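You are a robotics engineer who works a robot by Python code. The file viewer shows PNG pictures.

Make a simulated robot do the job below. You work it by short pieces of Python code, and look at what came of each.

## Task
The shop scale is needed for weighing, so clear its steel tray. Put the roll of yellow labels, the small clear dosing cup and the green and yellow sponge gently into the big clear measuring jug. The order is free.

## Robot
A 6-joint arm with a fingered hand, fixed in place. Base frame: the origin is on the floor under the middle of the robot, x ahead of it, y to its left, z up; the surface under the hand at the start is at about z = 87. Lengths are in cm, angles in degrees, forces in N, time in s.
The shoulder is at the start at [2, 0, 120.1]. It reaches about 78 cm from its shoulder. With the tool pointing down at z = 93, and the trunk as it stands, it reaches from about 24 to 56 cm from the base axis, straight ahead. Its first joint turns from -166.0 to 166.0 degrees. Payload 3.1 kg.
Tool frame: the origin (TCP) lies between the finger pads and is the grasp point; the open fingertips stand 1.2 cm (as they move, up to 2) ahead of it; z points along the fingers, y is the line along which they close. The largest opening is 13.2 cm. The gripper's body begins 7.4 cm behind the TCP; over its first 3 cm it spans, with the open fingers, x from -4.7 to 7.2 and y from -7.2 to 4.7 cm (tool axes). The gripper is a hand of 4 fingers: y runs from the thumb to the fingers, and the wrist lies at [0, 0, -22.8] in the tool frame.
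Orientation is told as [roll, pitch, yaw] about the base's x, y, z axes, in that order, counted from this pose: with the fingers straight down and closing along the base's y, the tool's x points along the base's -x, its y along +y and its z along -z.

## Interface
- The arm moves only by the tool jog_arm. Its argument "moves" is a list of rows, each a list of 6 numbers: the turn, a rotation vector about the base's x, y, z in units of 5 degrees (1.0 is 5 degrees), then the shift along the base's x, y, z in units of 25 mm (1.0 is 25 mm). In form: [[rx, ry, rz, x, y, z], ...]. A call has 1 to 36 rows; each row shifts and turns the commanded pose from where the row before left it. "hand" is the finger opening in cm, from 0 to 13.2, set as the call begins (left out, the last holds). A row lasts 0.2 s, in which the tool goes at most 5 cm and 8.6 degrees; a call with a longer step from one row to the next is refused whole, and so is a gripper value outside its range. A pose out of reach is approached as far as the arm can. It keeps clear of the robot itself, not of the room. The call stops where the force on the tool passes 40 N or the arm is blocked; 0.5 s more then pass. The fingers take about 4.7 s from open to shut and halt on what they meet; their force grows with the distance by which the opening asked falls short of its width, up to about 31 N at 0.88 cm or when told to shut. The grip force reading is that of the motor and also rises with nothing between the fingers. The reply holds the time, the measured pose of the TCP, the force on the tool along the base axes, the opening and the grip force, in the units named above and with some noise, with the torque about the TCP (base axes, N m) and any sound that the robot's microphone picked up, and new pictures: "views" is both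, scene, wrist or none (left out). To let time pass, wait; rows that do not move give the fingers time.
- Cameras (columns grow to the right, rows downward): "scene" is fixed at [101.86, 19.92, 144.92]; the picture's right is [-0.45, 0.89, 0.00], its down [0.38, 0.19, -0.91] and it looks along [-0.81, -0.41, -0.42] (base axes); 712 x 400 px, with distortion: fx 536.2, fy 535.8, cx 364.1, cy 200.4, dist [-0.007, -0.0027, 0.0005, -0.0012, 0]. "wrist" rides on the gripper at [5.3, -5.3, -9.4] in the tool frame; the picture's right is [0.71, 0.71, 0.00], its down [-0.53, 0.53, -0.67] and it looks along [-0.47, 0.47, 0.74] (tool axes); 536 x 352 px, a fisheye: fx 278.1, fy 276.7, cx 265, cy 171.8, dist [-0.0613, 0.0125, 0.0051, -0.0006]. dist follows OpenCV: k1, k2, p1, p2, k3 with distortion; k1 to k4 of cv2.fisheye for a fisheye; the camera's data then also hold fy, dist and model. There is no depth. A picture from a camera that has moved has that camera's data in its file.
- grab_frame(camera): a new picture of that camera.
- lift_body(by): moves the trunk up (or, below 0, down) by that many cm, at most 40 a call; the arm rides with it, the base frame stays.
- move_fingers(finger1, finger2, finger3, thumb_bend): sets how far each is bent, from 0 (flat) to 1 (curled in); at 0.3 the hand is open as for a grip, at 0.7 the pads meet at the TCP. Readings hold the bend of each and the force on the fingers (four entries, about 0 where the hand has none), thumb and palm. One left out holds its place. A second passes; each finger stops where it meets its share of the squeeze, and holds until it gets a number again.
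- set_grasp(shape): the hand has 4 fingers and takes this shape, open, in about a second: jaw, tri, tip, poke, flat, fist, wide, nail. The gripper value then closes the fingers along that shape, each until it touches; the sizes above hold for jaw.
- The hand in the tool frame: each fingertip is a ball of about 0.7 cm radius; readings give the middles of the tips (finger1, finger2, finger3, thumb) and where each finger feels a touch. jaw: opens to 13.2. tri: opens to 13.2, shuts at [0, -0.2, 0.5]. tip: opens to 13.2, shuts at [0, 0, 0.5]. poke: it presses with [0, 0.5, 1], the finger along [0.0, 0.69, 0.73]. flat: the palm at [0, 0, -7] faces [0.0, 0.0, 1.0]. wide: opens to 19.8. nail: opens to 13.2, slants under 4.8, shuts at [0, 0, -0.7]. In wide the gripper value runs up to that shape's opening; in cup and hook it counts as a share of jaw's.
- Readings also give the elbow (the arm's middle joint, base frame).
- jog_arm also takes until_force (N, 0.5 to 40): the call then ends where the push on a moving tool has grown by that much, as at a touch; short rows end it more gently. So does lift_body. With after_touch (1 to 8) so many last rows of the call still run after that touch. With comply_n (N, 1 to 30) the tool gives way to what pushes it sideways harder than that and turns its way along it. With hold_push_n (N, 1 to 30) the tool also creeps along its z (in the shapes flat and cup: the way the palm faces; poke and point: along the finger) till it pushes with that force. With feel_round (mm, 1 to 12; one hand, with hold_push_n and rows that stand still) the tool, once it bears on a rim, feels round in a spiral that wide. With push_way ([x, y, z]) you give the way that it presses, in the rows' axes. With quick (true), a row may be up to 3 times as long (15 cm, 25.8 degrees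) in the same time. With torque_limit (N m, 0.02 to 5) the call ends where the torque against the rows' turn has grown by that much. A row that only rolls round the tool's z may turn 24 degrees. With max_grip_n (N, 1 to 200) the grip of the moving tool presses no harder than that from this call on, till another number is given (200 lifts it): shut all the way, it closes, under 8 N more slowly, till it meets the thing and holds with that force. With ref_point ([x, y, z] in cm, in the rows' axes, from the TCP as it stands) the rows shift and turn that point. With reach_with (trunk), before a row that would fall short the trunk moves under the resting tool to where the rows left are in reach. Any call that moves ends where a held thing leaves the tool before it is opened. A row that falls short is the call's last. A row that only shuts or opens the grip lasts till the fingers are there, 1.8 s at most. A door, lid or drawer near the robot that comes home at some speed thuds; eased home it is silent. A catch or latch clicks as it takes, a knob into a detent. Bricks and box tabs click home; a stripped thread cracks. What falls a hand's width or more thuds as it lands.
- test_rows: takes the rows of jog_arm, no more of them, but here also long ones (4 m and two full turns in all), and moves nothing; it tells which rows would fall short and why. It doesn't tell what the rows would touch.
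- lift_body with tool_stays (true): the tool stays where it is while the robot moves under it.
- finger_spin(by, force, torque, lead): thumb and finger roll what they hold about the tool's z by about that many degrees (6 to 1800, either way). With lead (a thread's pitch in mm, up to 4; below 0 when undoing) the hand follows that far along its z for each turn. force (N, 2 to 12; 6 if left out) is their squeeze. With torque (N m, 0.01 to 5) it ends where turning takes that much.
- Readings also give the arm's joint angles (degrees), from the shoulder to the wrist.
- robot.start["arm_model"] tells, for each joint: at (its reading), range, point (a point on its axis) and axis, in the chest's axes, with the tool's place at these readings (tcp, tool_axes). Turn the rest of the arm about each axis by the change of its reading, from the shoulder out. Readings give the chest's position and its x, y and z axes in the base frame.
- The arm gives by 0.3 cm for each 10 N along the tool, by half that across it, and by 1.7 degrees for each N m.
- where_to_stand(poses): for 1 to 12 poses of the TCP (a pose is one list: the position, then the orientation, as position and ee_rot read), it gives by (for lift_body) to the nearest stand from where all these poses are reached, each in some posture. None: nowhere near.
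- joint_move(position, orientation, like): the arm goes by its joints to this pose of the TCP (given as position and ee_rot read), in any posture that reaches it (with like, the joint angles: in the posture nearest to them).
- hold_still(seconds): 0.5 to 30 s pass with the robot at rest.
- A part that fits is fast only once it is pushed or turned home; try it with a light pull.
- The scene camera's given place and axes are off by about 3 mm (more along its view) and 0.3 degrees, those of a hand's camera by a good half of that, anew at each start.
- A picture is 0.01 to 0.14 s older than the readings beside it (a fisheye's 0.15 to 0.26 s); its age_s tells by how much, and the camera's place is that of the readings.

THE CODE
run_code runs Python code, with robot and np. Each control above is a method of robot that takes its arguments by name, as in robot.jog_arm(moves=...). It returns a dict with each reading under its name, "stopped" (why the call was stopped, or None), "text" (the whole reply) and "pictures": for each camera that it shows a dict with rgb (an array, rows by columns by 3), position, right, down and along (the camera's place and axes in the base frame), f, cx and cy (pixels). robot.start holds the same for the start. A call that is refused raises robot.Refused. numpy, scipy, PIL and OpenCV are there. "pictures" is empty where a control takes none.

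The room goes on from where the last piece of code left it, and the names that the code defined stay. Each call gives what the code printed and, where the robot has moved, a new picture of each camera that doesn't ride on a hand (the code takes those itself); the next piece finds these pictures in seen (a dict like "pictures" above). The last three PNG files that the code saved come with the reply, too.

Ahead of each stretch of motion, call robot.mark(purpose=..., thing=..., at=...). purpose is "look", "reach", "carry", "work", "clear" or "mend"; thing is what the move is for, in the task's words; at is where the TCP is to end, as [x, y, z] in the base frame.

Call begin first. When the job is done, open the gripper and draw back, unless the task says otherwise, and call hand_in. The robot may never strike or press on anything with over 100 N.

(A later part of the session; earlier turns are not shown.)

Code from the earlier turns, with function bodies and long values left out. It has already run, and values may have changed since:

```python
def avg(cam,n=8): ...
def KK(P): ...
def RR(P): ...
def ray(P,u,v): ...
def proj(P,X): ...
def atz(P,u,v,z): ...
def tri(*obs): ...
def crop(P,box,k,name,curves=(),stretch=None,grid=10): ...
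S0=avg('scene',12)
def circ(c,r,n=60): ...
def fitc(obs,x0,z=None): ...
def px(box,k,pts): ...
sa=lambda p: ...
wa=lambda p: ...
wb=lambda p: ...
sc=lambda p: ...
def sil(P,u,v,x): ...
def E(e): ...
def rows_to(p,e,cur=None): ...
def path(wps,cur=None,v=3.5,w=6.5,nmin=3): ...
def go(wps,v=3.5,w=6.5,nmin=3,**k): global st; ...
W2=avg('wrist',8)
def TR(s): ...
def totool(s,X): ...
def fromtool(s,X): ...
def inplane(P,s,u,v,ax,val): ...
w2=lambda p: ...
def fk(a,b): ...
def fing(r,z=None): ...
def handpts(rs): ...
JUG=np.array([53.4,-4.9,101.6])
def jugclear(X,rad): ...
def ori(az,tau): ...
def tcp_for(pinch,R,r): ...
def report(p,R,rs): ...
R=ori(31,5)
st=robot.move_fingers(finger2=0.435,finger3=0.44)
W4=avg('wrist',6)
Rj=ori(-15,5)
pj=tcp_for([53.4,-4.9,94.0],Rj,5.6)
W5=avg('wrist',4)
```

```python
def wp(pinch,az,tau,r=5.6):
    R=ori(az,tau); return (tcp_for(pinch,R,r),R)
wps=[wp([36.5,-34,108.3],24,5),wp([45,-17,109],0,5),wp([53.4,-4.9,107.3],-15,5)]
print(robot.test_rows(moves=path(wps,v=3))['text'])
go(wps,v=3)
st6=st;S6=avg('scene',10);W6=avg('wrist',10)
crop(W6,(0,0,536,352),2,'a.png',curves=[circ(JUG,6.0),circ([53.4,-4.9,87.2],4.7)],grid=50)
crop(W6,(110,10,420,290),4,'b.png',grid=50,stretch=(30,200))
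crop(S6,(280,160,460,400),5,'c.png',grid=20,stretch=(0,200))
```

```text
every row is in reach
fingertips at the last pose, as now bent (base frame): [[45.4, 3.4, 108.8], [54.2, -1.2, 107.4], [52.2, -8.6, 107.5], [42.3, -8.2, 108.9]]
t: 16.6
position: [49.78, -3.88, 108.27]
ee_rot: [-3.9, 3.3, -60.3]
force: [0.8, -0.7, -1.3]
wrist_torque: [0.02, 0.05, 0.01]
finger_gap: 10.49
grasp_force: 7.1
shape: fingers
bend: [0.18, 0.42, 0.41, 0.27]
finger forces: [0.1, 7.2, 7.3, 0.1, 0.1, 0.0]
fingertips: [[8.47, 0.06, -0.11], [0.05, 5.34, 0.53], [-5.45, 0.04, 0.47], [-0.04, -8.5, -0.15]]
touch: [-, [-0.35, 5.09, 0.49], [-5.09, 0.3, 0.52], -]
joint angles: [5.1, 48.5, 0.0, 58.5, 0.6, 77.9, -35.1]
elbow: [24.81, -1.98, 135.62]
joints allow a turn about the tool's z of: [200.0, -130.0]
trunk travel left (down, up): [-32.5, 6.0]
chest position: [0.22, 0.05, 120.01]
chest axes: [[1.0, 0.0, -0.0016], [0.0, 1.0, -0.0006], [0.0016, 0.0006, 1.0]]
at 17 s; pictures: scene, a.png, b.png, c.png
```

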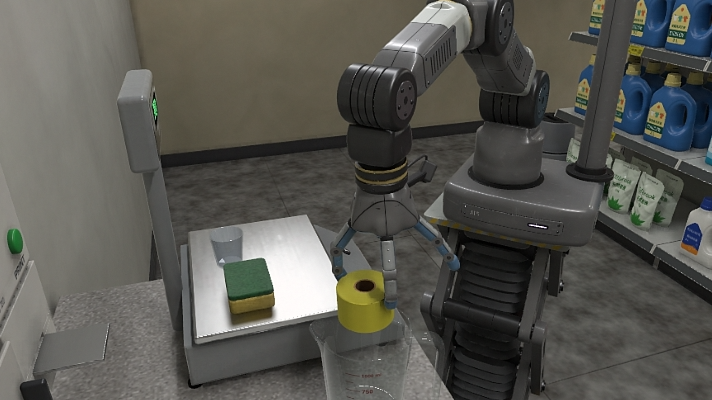

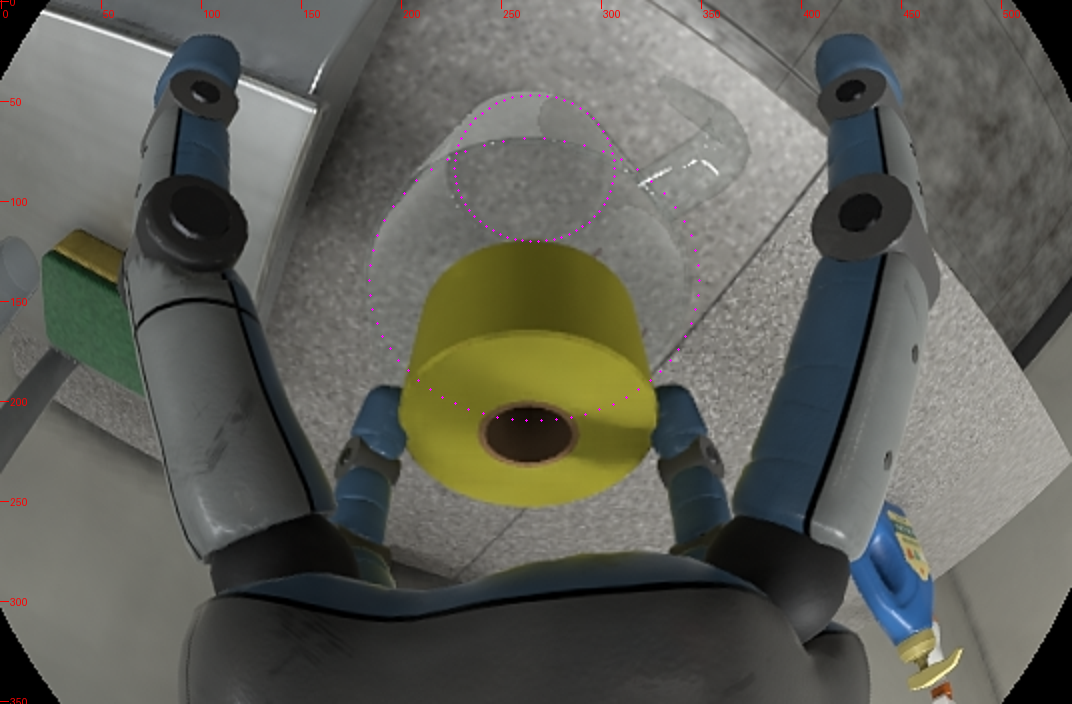

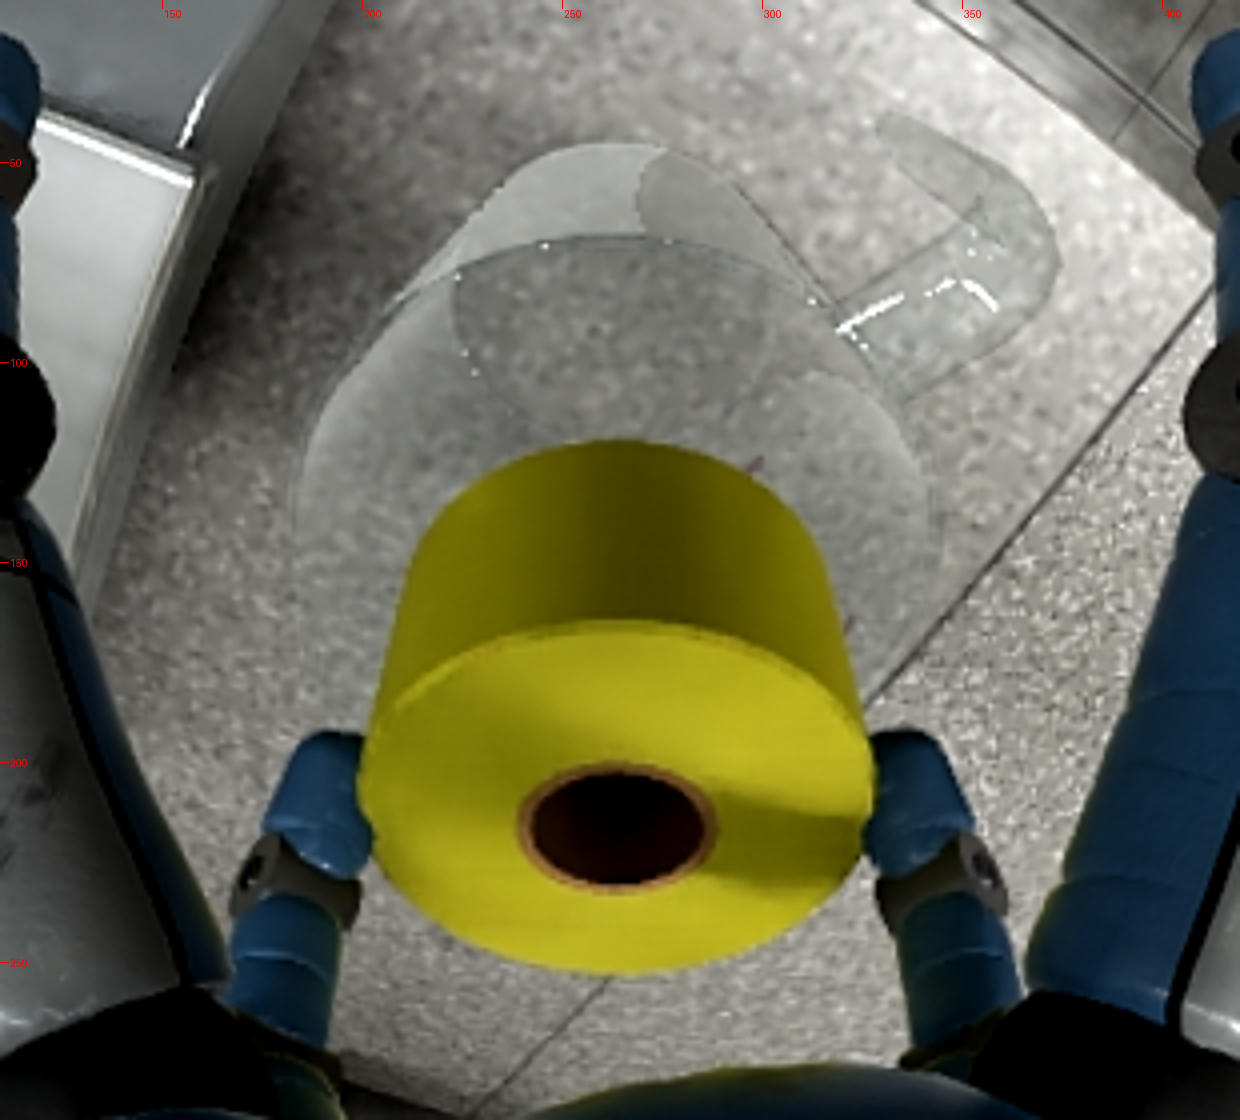

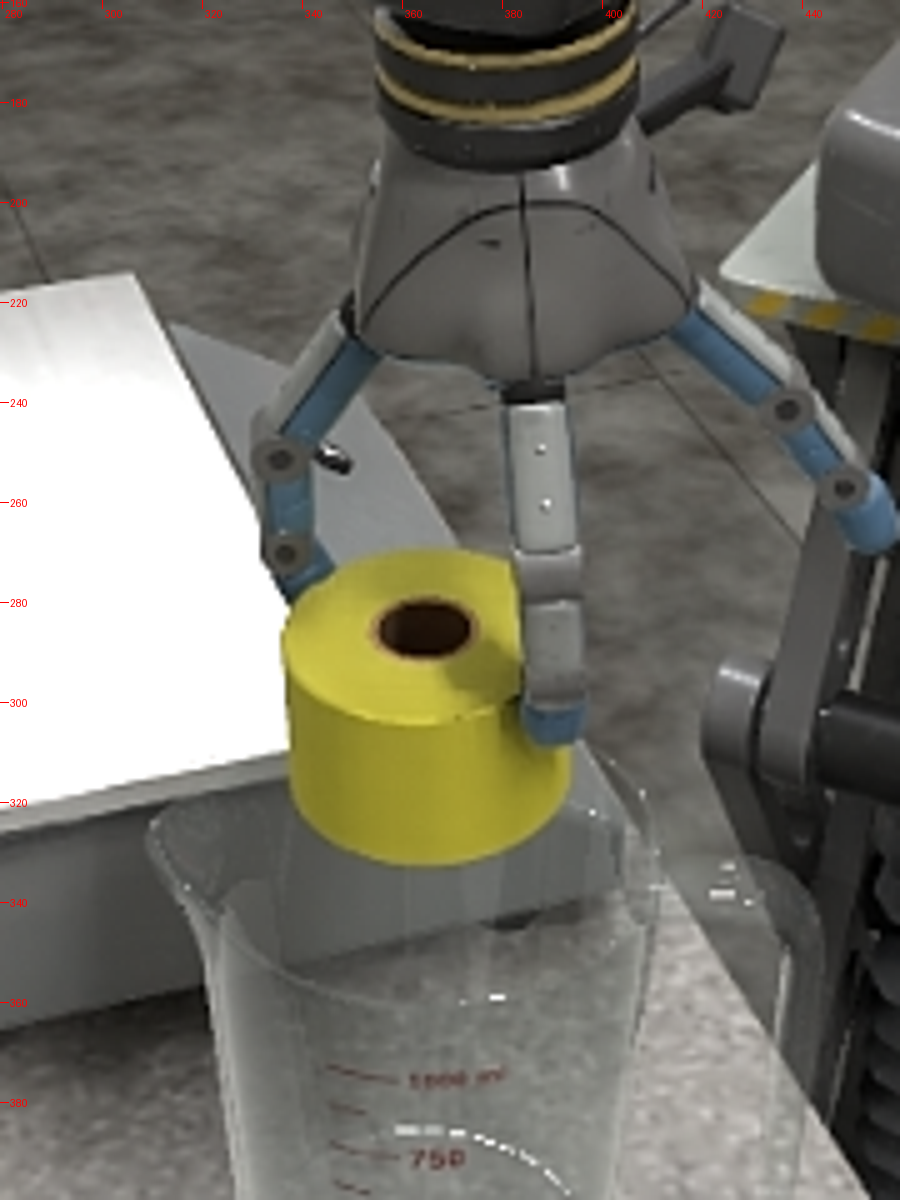

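```python
wb6=lambda p:px((110,10),4,p)
rim6=wb6([(291,520),(300,455),(335,383),(395,312),(458,270),(545,239),(620,233),(668,237),(745,258),(815,297),(880,365),(925,445),(940,520),(935,580)])
srim=sc([(490,144),(630,148),(705,174),(789,227),(832,270),(853,355),(626,558),(572,566),(490,566),(445,558),(330,521),(791,481)])
print('rim W',fitc([(W6,rim6)],[53.4,-4.9,101.6,6],z=101.6))
print('rim S',fitc([(S6,srim)],[53.4,-4.9,101.6,6],z=101.6))
print('rim both',fitc([(W6,rim6),(S6,srim)],[53.4,-4.9,101.6,6]))
bot6=wb6([(610,142),(540,160),(500,192),(680,153),(730,185),(452,300),(470,370),(768,300),(520,425)])
for z in (86.9,87.3):print('bot',fitc([(W6,bot6)],[53.4,-4.9,87,4.7],z=z))
print('roll top',tri((W6,*wb6([(618,828)])[0]),(S6,*px((280,160),5,[(426,628)])[0])))
print(fromtool(st,st['fingertips']).round(2))
print('handle',tri((W6,*wb6([(900,297)])[0]),(S6,*sc([(900,408)])[0])), [atz(W6,*q,100.5).round(1) for q in wb6([(838,303),(905,403),(985,200),(1058,270)])])
crop(W6,(110,10,420,290),4,'b.png',grid=50,stretch=(30,200),curves=[circ([53.25,-5.1,101.6],6.0),circ([53.25,-5.1,87],4.75)])
```

```text
rim W (array([ 53.17,  -5.09, 101.6 ,   5.85]), array([ 0.03, -0.01, -0.07, -0.03,  0.01,  0.05,  0.05,  0.04,  0.03,
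       -0.01, -0.11, -0.06,  0.01,  0.08,  0.  ]))
rim S (array([ 53.3 ,  -4.72, 101.6 ,   5.96]), array([-0.05,  0.12,  0.02, -0.06,  0.02, -0.08,  0.05,  0.05,  0.04,
       -0.03, -0.07, -0.  ,  0.  ]))
rim both (array([ 53.27,  -5.01, 101.52,   5.97]), array([ 0.05,  0.01, -0.06, -0.03, -0.01,  0.01, -0.02, -0.03, -0.07,
       -0.14, -0.26, -0.24, -0.18, -0.11, -0.13,  0.15,  0.12,  0.12,
        0.23,  0.17,  0.17,  0.14,  0.07, -0.03, -0.16,  0.22]))
bot (array([53.32, -5.41, 86.9 ,  4.87]), array([ 0.07, -0.01, -0.16,  0.14,  0.12, -0.11,  0.01, -0.24,  0.18,
        0.  ]))
bot (array([53.19, -5.37, 87.3 ,  4.81]), array([ 0.07, -0.01, -0.16,  0.14,  0.12, -0.11,  0.01, -0.24,  0.18,
        0.  ]))
roll top (array([ 53.33,  -4.88, 108.08]), [0.16, 0.16])
[[ 45.65   3.49 108.86]
 [ 54.33  -1.17 107.38]
 [ 52.47  -8.58 107.49]
 [ 42.46  -8.15 108.99]]
handle (array([50.16,  1.1 , 99.86]), [0.21, 0.21]) [array([ 49.9,  -0.3, 100.5]), array([ 52. ,   0.6, 100.5]), array([ 48.5,   2.6, 100.5]), array([ 50. ,   3.7, 100.5])]
at 17 s; pictures: b.png
```

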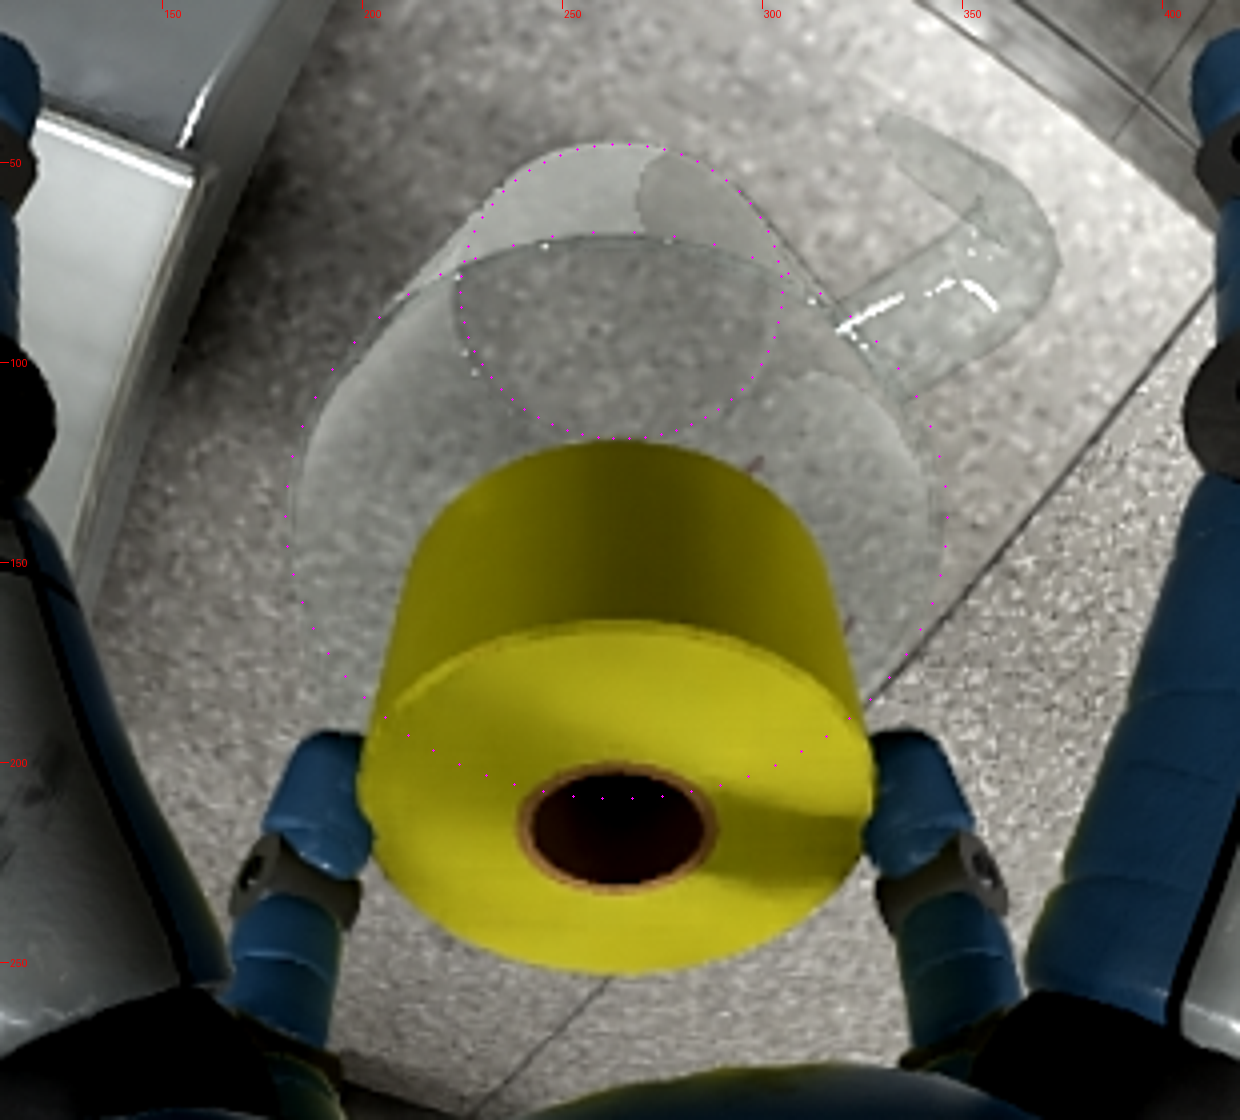

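```python
JUG=np.array([53.25,-5.0,101.55]);JR=5.78
p1,R1=wp([53.25,-5.0,103],-15,5,5.4);p2,R2=wp([53.25,-5.0,96.5],-15,5,5.4)
print(report(p2,R2,[8.5,5.4,5.4,8.5]))
go([(p1,R1),(p2,R2)],v=1.2,until_force=3)
print(fromtool(st,st['fingertips']).round(2))
st7=st;S7=avg('scene',10);W7=avg('wrist',10)
crop(W7,(0,0,536,352),2,'a.png',curves=[circ(JUG,5.9)],grid=50)
crop(S7,(280,220,460,400),6,'c.png',grid=20,stretch=(0,200))
```

```text
{'f2.0': 0.48, 'f2.1': 0.35, 'f2.2': 0.35, 'f3.0': 0.48, 'f3.1': 0.35, 'f3.2': 0.35}
t: 21.6
position: [49.54, -4.1, 97.39]
ee_rot: [-3.5, 3.4, -60.3]
force: [0.2, 0.3, -1.2]
wrist_torque: [0.03, 0.06, -0.01]
finger_gap: 10.49
grasp_force: 7.6
shape: fingers
bend: [0.18, 0.42, 0.41, 0.27]
finger forces: [0.1, 7.3, 7.4, 0.0, 0.0, 0.1]
fingertips: [[8.47, 0.06, -0.11], [0.05, 5.34, 0.53], [-5.45, 0.04, 0.47], [-0.04, -8.5, -0.15]]
touch: [-, [-0.24, 5.06, 0.51], [-5.09, 0.27, 0.57], -]
joint angles: [5.4, 57.2, 0.0, 65.8, 0.9, 61.8, -35.7]
elbow: [26.75, -2.33, 132.04]
joints allow a turn about the tool's z of: [200.0, -130.0]
trunk travel left (down, up): [-32.5, 6.0]
chest position: [0.22, 0.05, 120.02]
chest axes: [[1.0, 0.0, -0.0016], [0.0, 1.0, -0.0006], [0.0016, 0.0006, 1.0]]
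[[45.41  3.27 98.  ]
 [54.09 -1.39 96.54]
 [52.23 -8.8  96.6 ]
 [42.22 -8.37 98.06]]
at 22 s; pictures: scene, a.png, c.png
```

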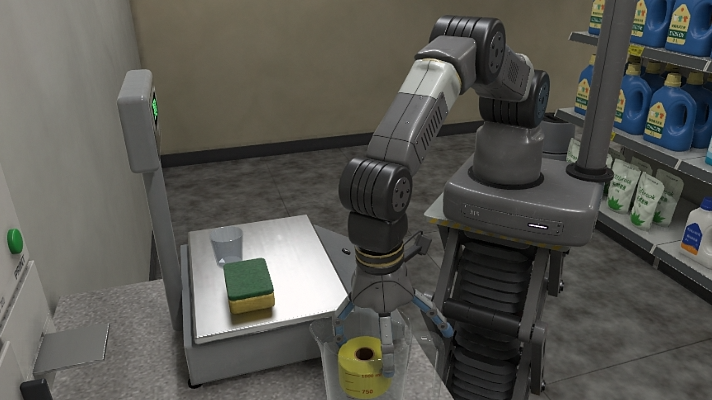

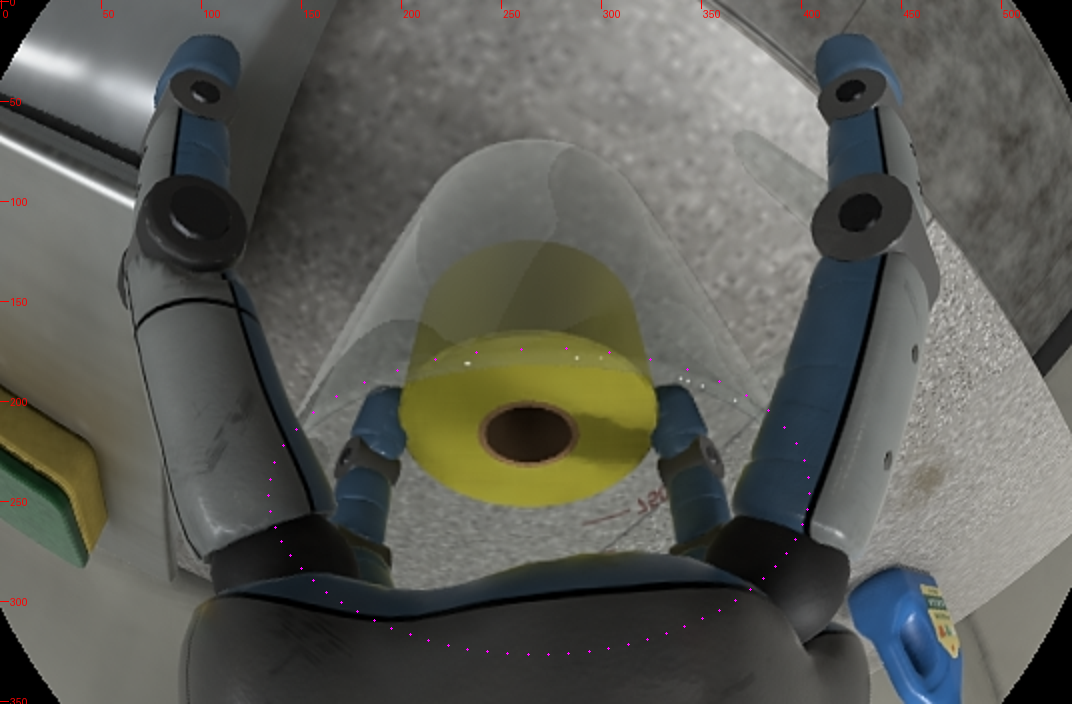

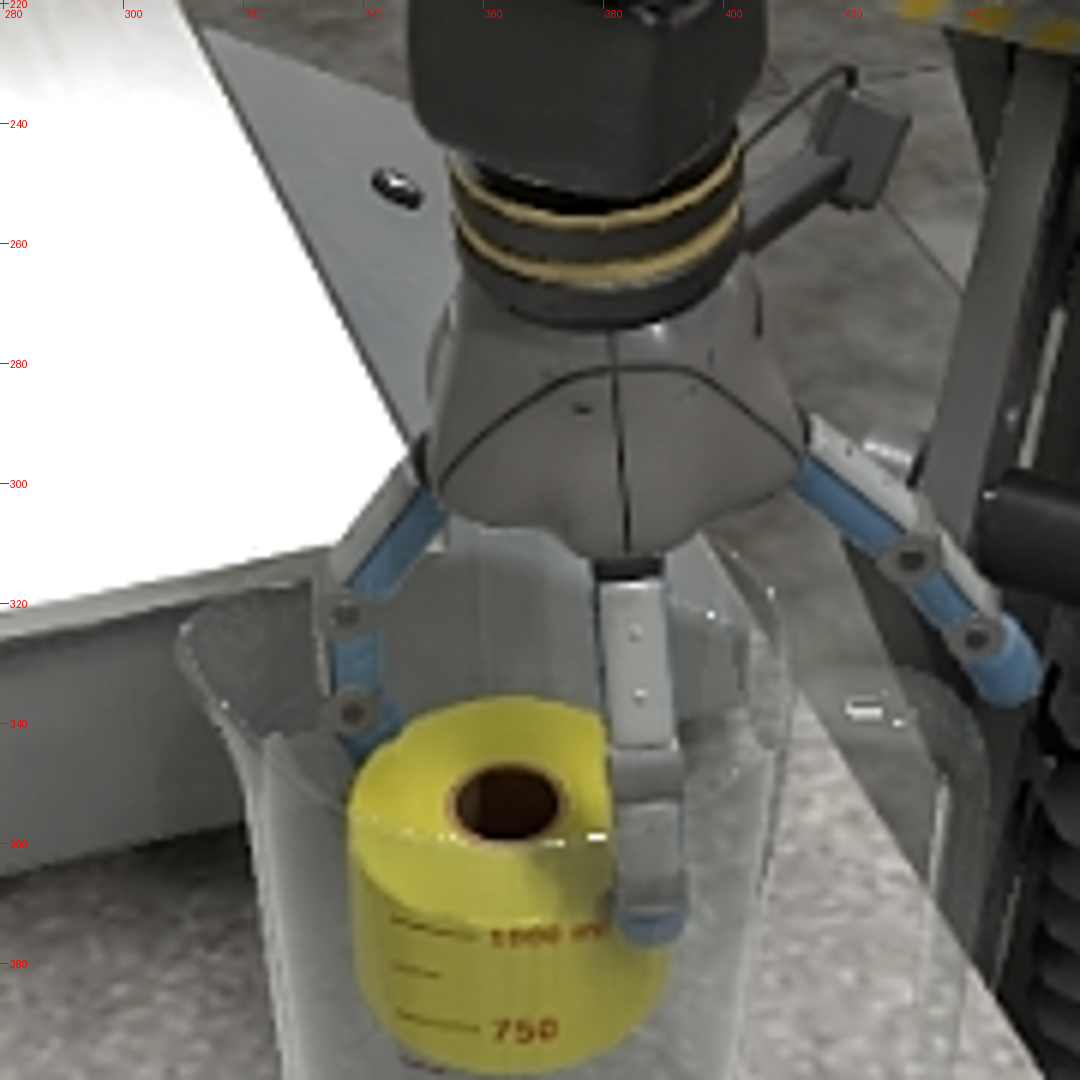

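```python
p2,R2=wp([53.42,-5.08,93.75],-15,5,5.4)
print(report(p2,R2,[8.5,5.4,5.4,8.5]),report(p2,R2,[8.5,5.9,5.9,8.5]))
go([(p2,R2)],v=0.4,until_force=2)
print(fromtool(st,st['fingertips']).round(2))
st8=st;S8=avg('scene',10);W8=avg('wrist',10)
crop(W8,(0,0,536,352),2,'a.png',curves=[circ(JUG,5.9),circ([53.25,-5,87],4.75)],grid=50)
crop(S8,(280,220,460,400),6,'c.png',grid=20,stretch=(0,200))
```

```text
{'f1.0': -0.08, 'f2.0': 0.26, 'f2.1': 0.14, 'f2.2': 0.14, 'f3.0': 0.19, 'f3.1': 0.07, 'f3.2': 0.07, 'f4.0': -0.06, 'palm': 0.2} {'f1.0': -0.08, 'f2.0': 0.18, 'f2.1': -0.11, 'f2.2': -0.11, 'f3.0': 0.12, 'f3.1': -0.17, 'f3.2': -0.17, 'f4.0': -0.06, 'palm': 0.2}
t: 24.1
position: [49.68, -4.11, 94.69]
ee_rot: [-3.6, 3.5, -59.8]
force: [-1.1, 0.2, -1.4]
wrist_torque: [0.03, 0.04, -0.02]
finger_gap: 10.49
grasp_force: 7.6
shape: fingers
bend: [0.18, 0.42, 0.41, 0.27]
finger forces: [0.6, 7.3, 7.3, 0.0, 0.1, 0.0]
fingertips: [[8.47, 0.06, -0.11], [0.05, 5.34, 0.53], [-5.45, 0.04, 0.47], [-0.04, -8.5, -0.15]]
touch: [[3.28, 0.33, -6.6], [-0.24, 5.16, 0.55], [-5.17, 0.32, 0.48], -]
joint angles: [5.3, 61.0, 0.0, 64.4, 0.9, 59.4, -36.1]
elbow: [27.45, -2.55, 130.57]
joints allow a turn about the tool's z of: [200.0, -130.0]
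trunk travel left (down, up): [-32.5, 6.0]
chest position: [0.22, 0.05, 120.02]
chest axes: [[1.0, 0.0, -0.0016], [0.0, 1.0, -0.0006], [0.0016, 0.0006, 1.0]]
[[45.49  3.22 95.31]
 [54.21 -1.36 93.83]
 [52.41 -8.78 93.89]
 [42.4  -8.44 95.37]]
at 24 s; pictures: scene, a.png, c.png
```

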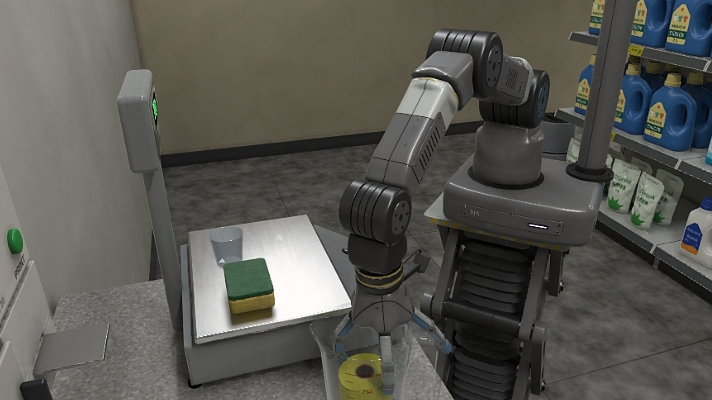

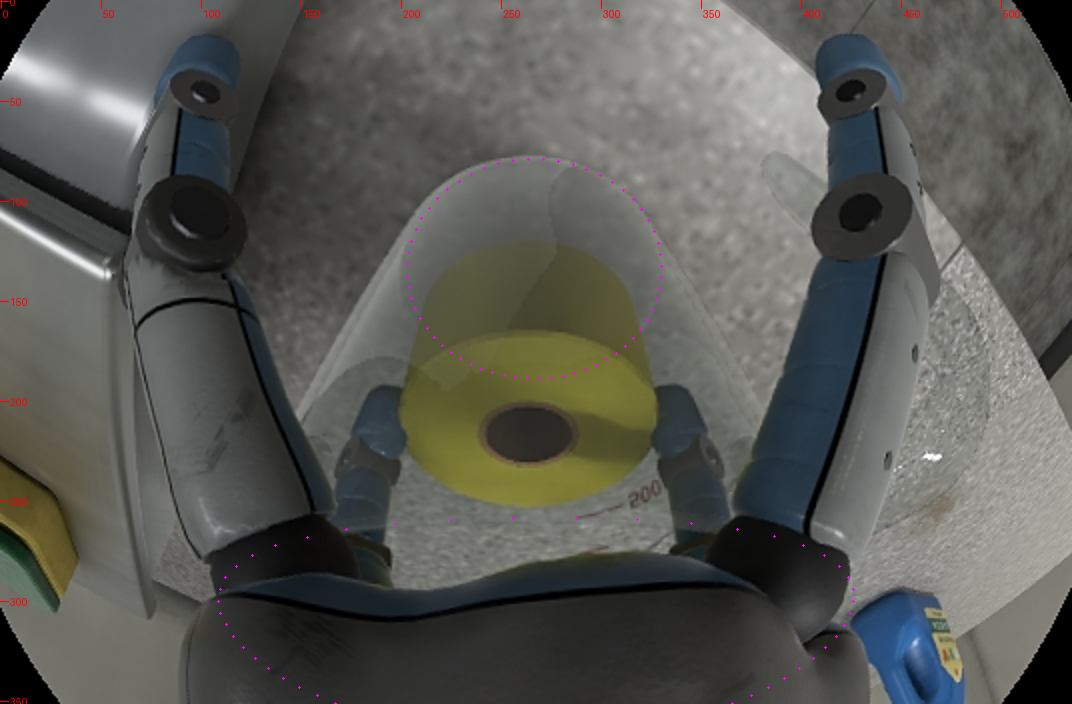

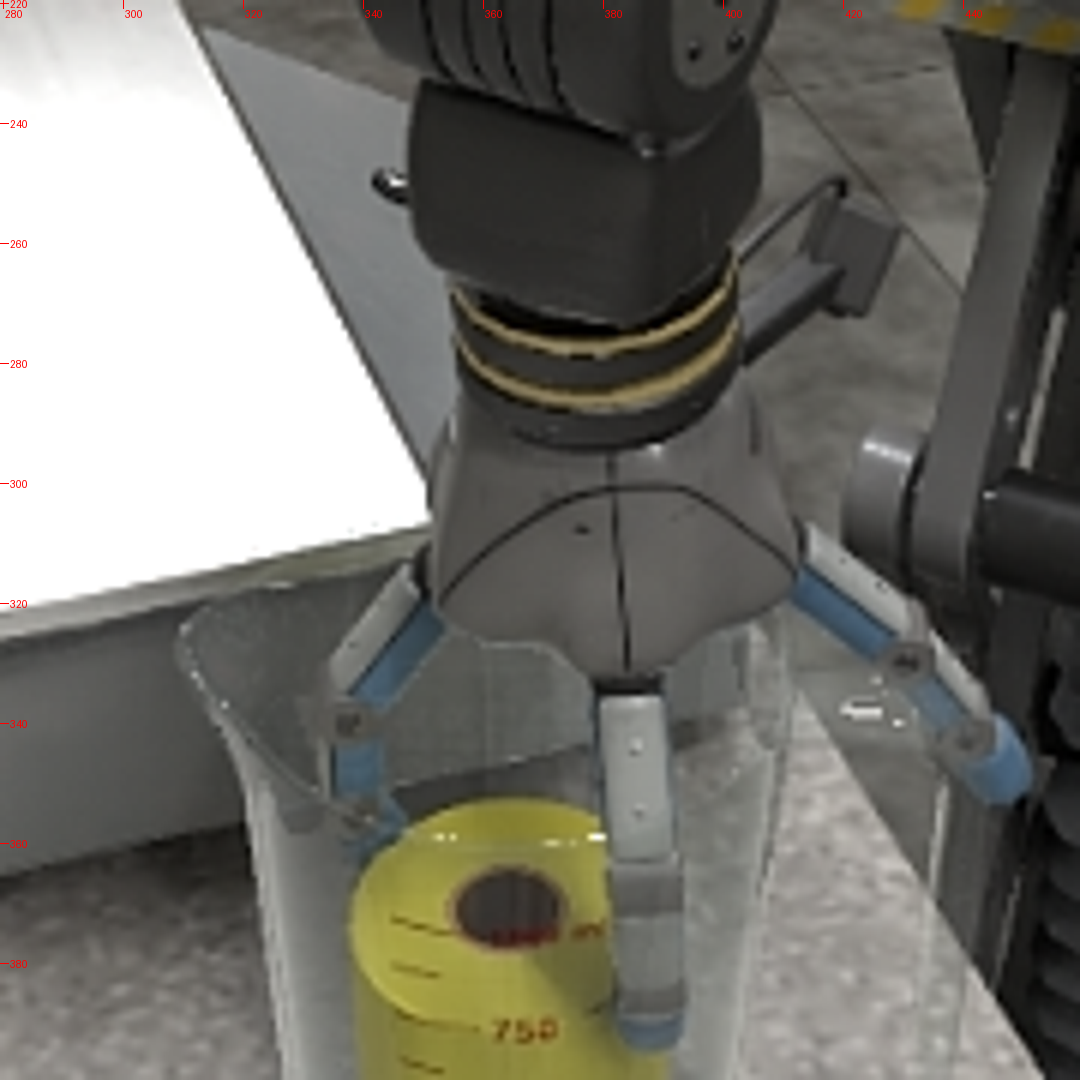

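```python
robot.mark(purpose='clear',thing='roll of yellow labels',at=[49.5,-4.1,106])
st=robot.move_fingers(finger2=0.405,finger3=0.40);print(st['text'])
W9=avg('wrist',4)
crop(W9,(0,0,536,352),2,'a.png',curves=[circ([53.25,-5,87],4.75)],grid=50)
```

```text
t: 25.3
position: [49.69, -4.12, 94.72]
ee_rot: [-3.5, 3.4, -59.7]
force: [-0.4, 0.1, 1.1]
mean force: [0.01, 0.16, -0.08]
wrist_torque: [0.0, -0.01, 0.0]
finger_gap: 10.52
grasp_force: 0.1
shape: fingers
bend: [0.18, 0.41, 0.41, 0.26]
finger forces: [0.4, 0.0, 0.0, 0.0, 0.0, 0.1]
fingertips: [[8.47, 0.06, -0.11], [0.05, 5.34, 0.53], [-5.46, -0.03, 0.44], [-0.04, -8.5, -0.15]]
touch: [[3.27, 0.24, -6.54], -, -, -]
joint angles: [5.3, 60.9, 0.0, 64.5, 0.8, 59.3, -36.1]
elbow: [27.45, -2.55, 130.57]
trunk travel left (down, up): [-32.5, 6.0]
chest position: [0.2, 0.06, 120.02]
chest axes: [[1.0, 0.0, -0.0014], [0.0, 1.0, -0.0007], [0.0014, 0.0007, 1.0]]
at 25 s; pictures: scene, a.png
```

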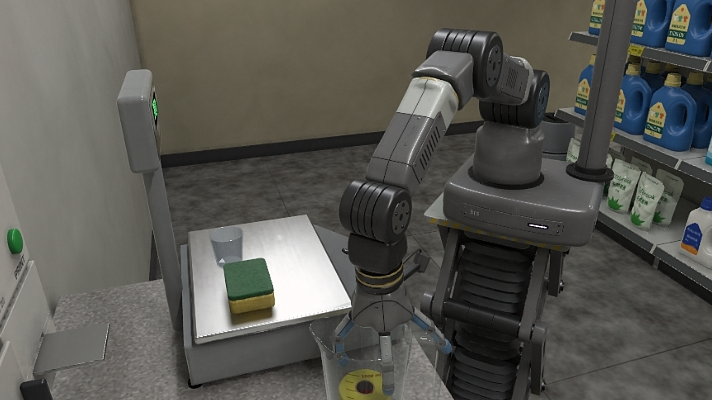

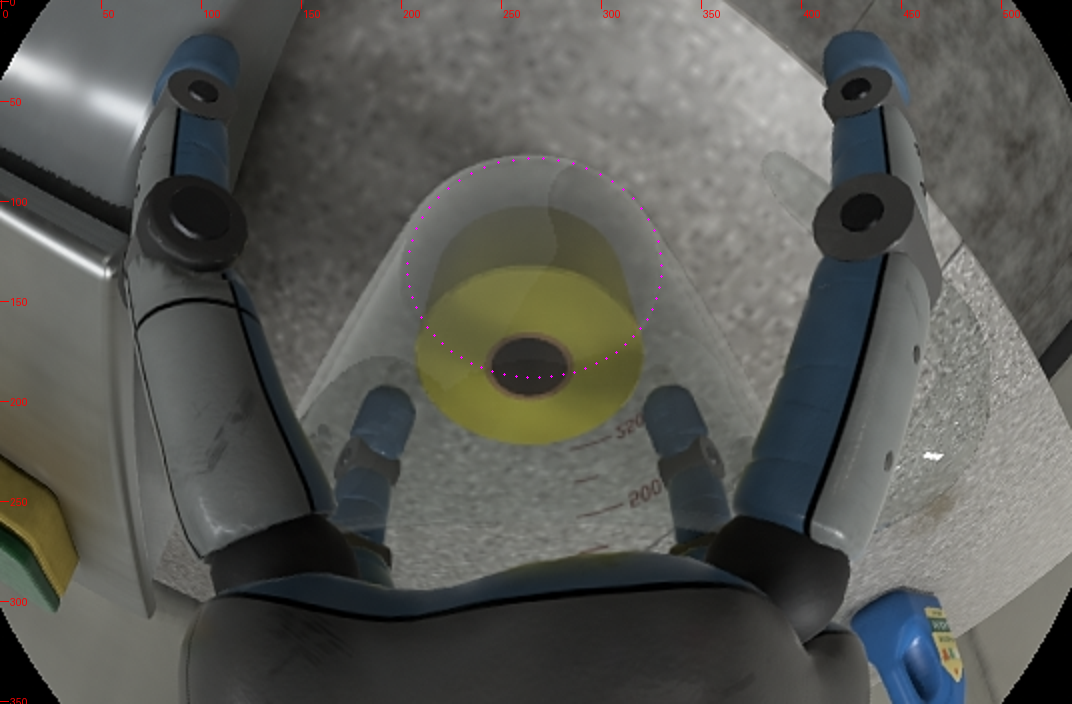

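```python
print('roll in jug',tri((W9,*w2([(530,367)])[0]),(seen['scene'],365,387)))
print('cup',fitc([(W2,px((190,20),4,[(146,762),(438,762),(292,671),(292,860)])),(W5,px((130,90),4,[(392,725),(657,722),(525,655)])),(S0,sa([(208,250),(441,228),(335,185),(315,292)]))],[44,-34,102,2.5]))
go([(np.array(st['position'])+[-.1,0,10.5],Rj)],v=2.2)
CUP=np.array([43.78,-35.25,101.85])
pc,Rc=wp(CUP,-45,0,4.4)
robot.mark(purpose='reach',thing='small clear dosing cup',at=pc.round(2).tolist())
wps=[wp([51.5,-12,108],-21,4,4.4),wp([45,-31.5,108],-41,1,4.4),wp(CUP+[0,0,3.3],-45,0,4.4)]
print(robot.test_rows(moves=path(wps))['text'])
go(wps)
st10=st;S10=avg('scene',8);W10=avg('wrist',8)
crop(W10,(0,0,536,352),2,'a.png',curves=[circ([43.78,-35.25,102.96],2.65),circ([43.78,-35.25,97.45],2.0)],grid=50)
crop(S10,(170,140,460,400),4,'c.png',grid=20)
```

```text
roll in jug (array([53.33, -4.93, 91.78]), [0.28, 0.28])
cup (array([ 43.8 , -35.11, 102.97,   2.68]), array([ 0.11, -0.06,  0.08,  0.04,  0.16, -0.08, -0.08, -0.25,  0.17,
       -0.07, -0.04]))
t: 27.0
position: [49.69, -4.06, 105.27]
ee_rot: [-3.5, 3.8, -60.3]
force: [-0.4, 0.0, 0.5]
wrist_torque: [-0.03, 0.0, -0.01]
finger_gap: 10.51
grasp_force: 0.1
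shape: fingers
bend: [0.18, 0.4, 0.4, 0.26]
finger forces: [0.0, 0.1, 0.0, 0.0, 0.0, 0.0]
fingertips: [[8.52, 0.0, -0.2], [-0.03, 5.62, 0.51], [-5.64, 0.02, 0.57], [-0.04, -8.5, -0.15]]
joint angles: [5.5, 50.5, 0.0, 61.2, 1.2, 73.2, -35.7]
elbow: [25.41, -2.39, 135.0]
joints allow a turn about the tool's z of: [200.0, -130.0]
trunk travel left (down, up): [-32.5, 6.0]
chest position: [0.2, 0.05, 120.02]
chest axes: [[1.0, 0.0, -0.0014], [0.0, 1.0, -0.0006], [0.0014, 0.0006, 1.0]]
every row is in reach
fingertips at the last pose, as now bent (base frame): [[41.5, -24.5, 105.8], [47.1, -33.0, 105.2], [41.5, -38.6, 105.0], [33.0, -33.1, 105.7]]
t: 30.8
position: [41.52, -32.97, 105.58]
ee_rot: [-0.1, 0.2, -89.8]
force: [-0.3, -0.5, 0.2]
wrist_torque: [0.0, 0.0, -0.02]
finger_gap: 10.51
grasp_force: 0.1
shape: fingers
bend: [0.18, 0.4, 0.4, 0.26]
finger forces: [0.0, 0.0, 0.0, 0.0, 0.0, 0.0]
fingertips: [[8.52, 0.0, -0.2], [-0.03, 5.62, 0.51], [-5.64, 0.02, 0.57], [-0.04, -8.5, -0.15]]
joint angles: [39.9, 55.3, 0.0, 51.1, 0.0, 73.7, -40.2]
elbow: [20.92, -15.86, 133.12]
joints allow a turn about the tool's z of: [210.0, -130.0]
trunk travel left (down, up): [-32.5, 6.0]
chest position: [0.24, -0.02, 120.08]
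chest axes: [[1.0, 0.0, -0.0012], [0.0, 1.0, 0.0002], [0.0012, -0.0002, 1.0]]
at 31 s; pictures: scene, a.png, c.png
```

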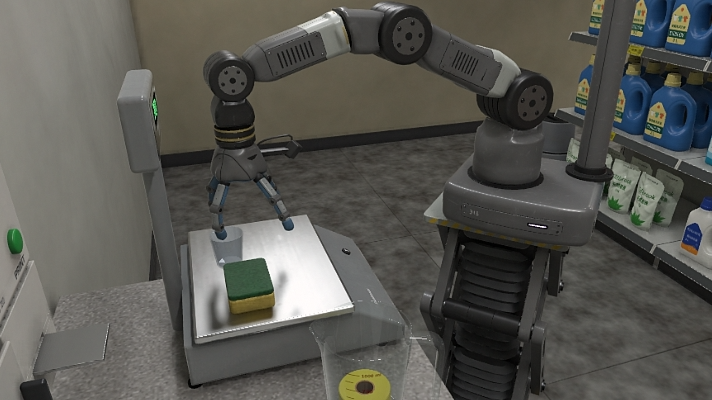

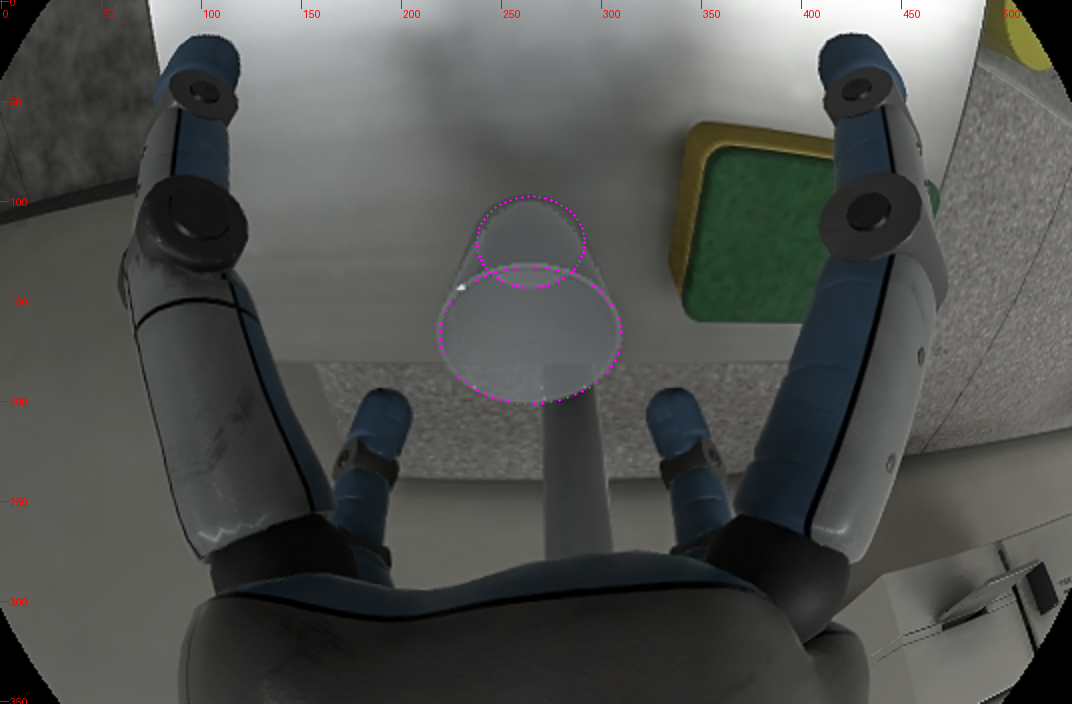

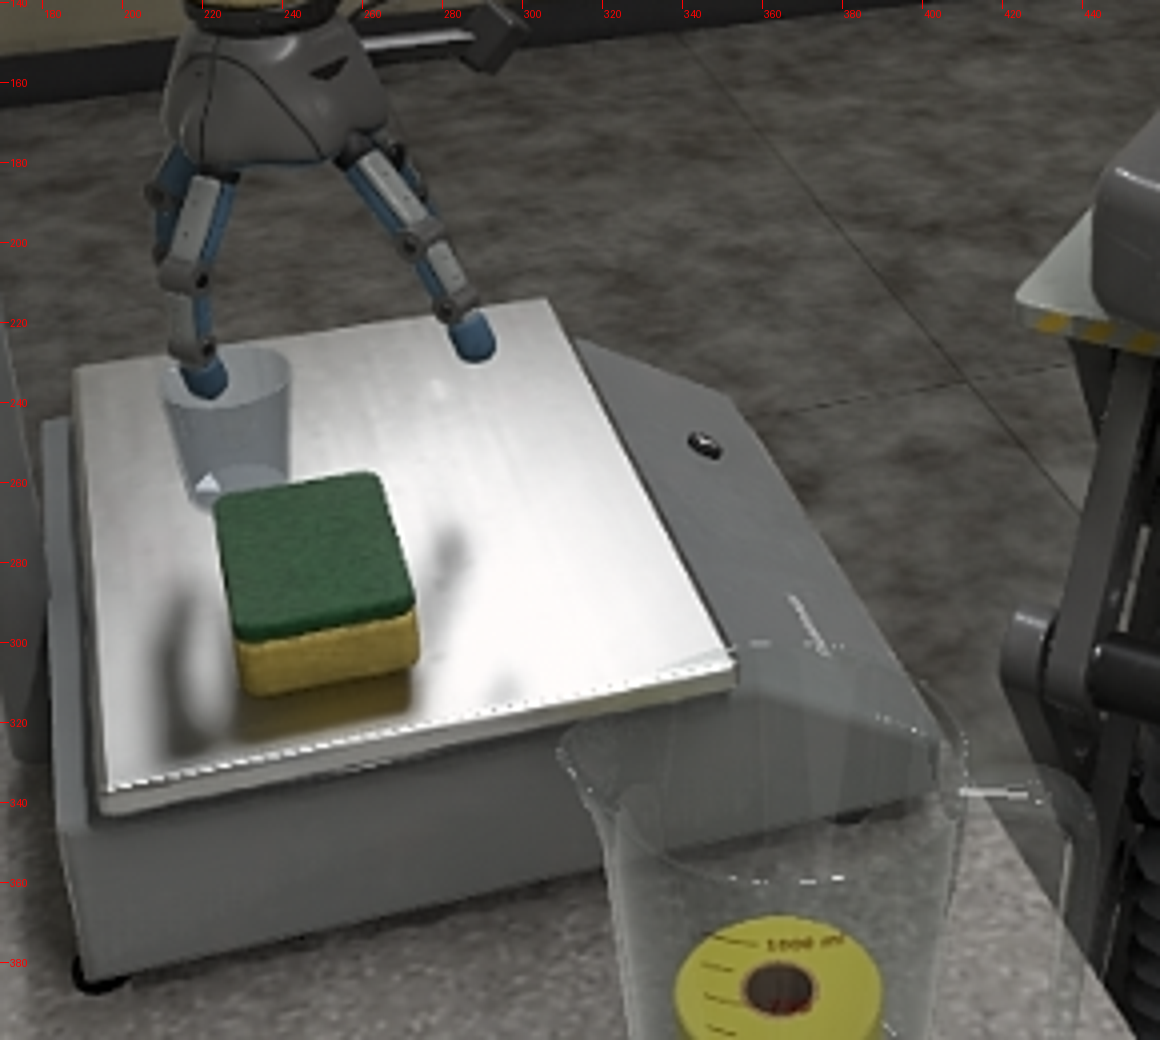

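```python
CUP=np.array([43.72,-35.2,101.85])
go([wp(CUP,-45,0,4.35)],v=1.3,max_grip_n=8)
def pinch(b2,b3,need,tmax=4):
    global st
    st=robot.move_fingers(finger2=b2,finger3=b3);t0=st['t']
    print(st['bend'],st['finger forces'])
    while min(st['finger forces'][1:3])<need and st['t']-t0<tmax:
        st=robot.hold_still(seconds=0.5);print(st['bend'],st['finger forces'])
    print(st['text'])
pinch(0.515,0.515,2.5)
st11=st;S11=avg('scene',6);W11=avg('wrist',6)
crop(W11,(130,90,400,300),4,'a.png',curves=[circ([43.72,-35.2,102.96],2.65),circ([43.72,-35.2,97.45],2.0)],grid=50)
crop(S11,(170,140,320,330),5,'c.png',grid=20)
```

```text
t: 31.9
position: [41.63, -33.12, 102.46]
ee_rot: [0.1, -0.3, -90.2]
force: [0.1, 0.0, 0.5]
wrist_torque: [0.04, -0.03, 0.03]
finger_gap: 10.56
grasp_force: 0.0
shape: fingers
bend: [0.18, 0.4, 0.4, 0.28]
finger forces: [0.1, 0.2, 0.0, 0.0, 0.0, 0.0]
fingertips: [[8.52, 0.0, -0.2], [-0.03, 5.62, 0.51], [-5.64, 0.02, 0.57], [0.05, -8.64, -0.25]]
joint angles: [39.9, 57.6, 0.0, 53.6, -0.2, 68.5, -39.6]
elbow: [21.13, -16.0, 132.02]
joints allow a turn about the tool's z of: [210.0, -130.0]
trunk travel left (down, up): [-32.5, 6.0]
chest position: [0.24, -0.03, 120.07]
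chest axes: [[1.0, 0.0, -0.0013], [0.0, 1.0, 0.0003], [0.0013, -0.0003, 1.0]]
[0.18, 0.48, 0.48, 0.27] [0.1, 2.9, 2.9, 0.0, 0.1, 0.0]
t: 33.2
position: [41.65, -33.16, 102.57]
ee_rot: [0.0, -0.4, -90.2]
force: [-0.1, 0.1, 0.4]
mean force: [0.1, -0.03, 0.27]
wrist_torque: [-0.02, 0.03, 0.0]
finger_gap: 10.56
grasp_force: 2.3
shape: fingers
bend: [0.18, 0.48, 0.48, 0.27]
finger forces: [0.1, 2.9, 2.9, 0.0, 0.1, 0.0]
fingertips: [[8.52, 0.0, -0.2], [0.01, 4.3, 0.61], [-4.34, -0.02, 0.64], [0.05, -8.64, -0.25]]
touch: [-, [-0.36, 3.93, 0.52], [-3.91, 0.32, 0.47], -]
joint angles: [39.9, 57.6, 0.0, 53.6, -0.2, 68.5, -39.6]
elbow: [21.13, -16.0, 132.02]
trunk travel left (down, up): [-32.5, 6.0]
chest position: [0.24, -0.03, 120.08]
chest axes: [[1.0, 0.0, -0.0012], [0.0, 1.0, 0.0002], [0.0012, -0.0002, 1.0]]
at 33 s; pictures: scene, a.png, c.png
```

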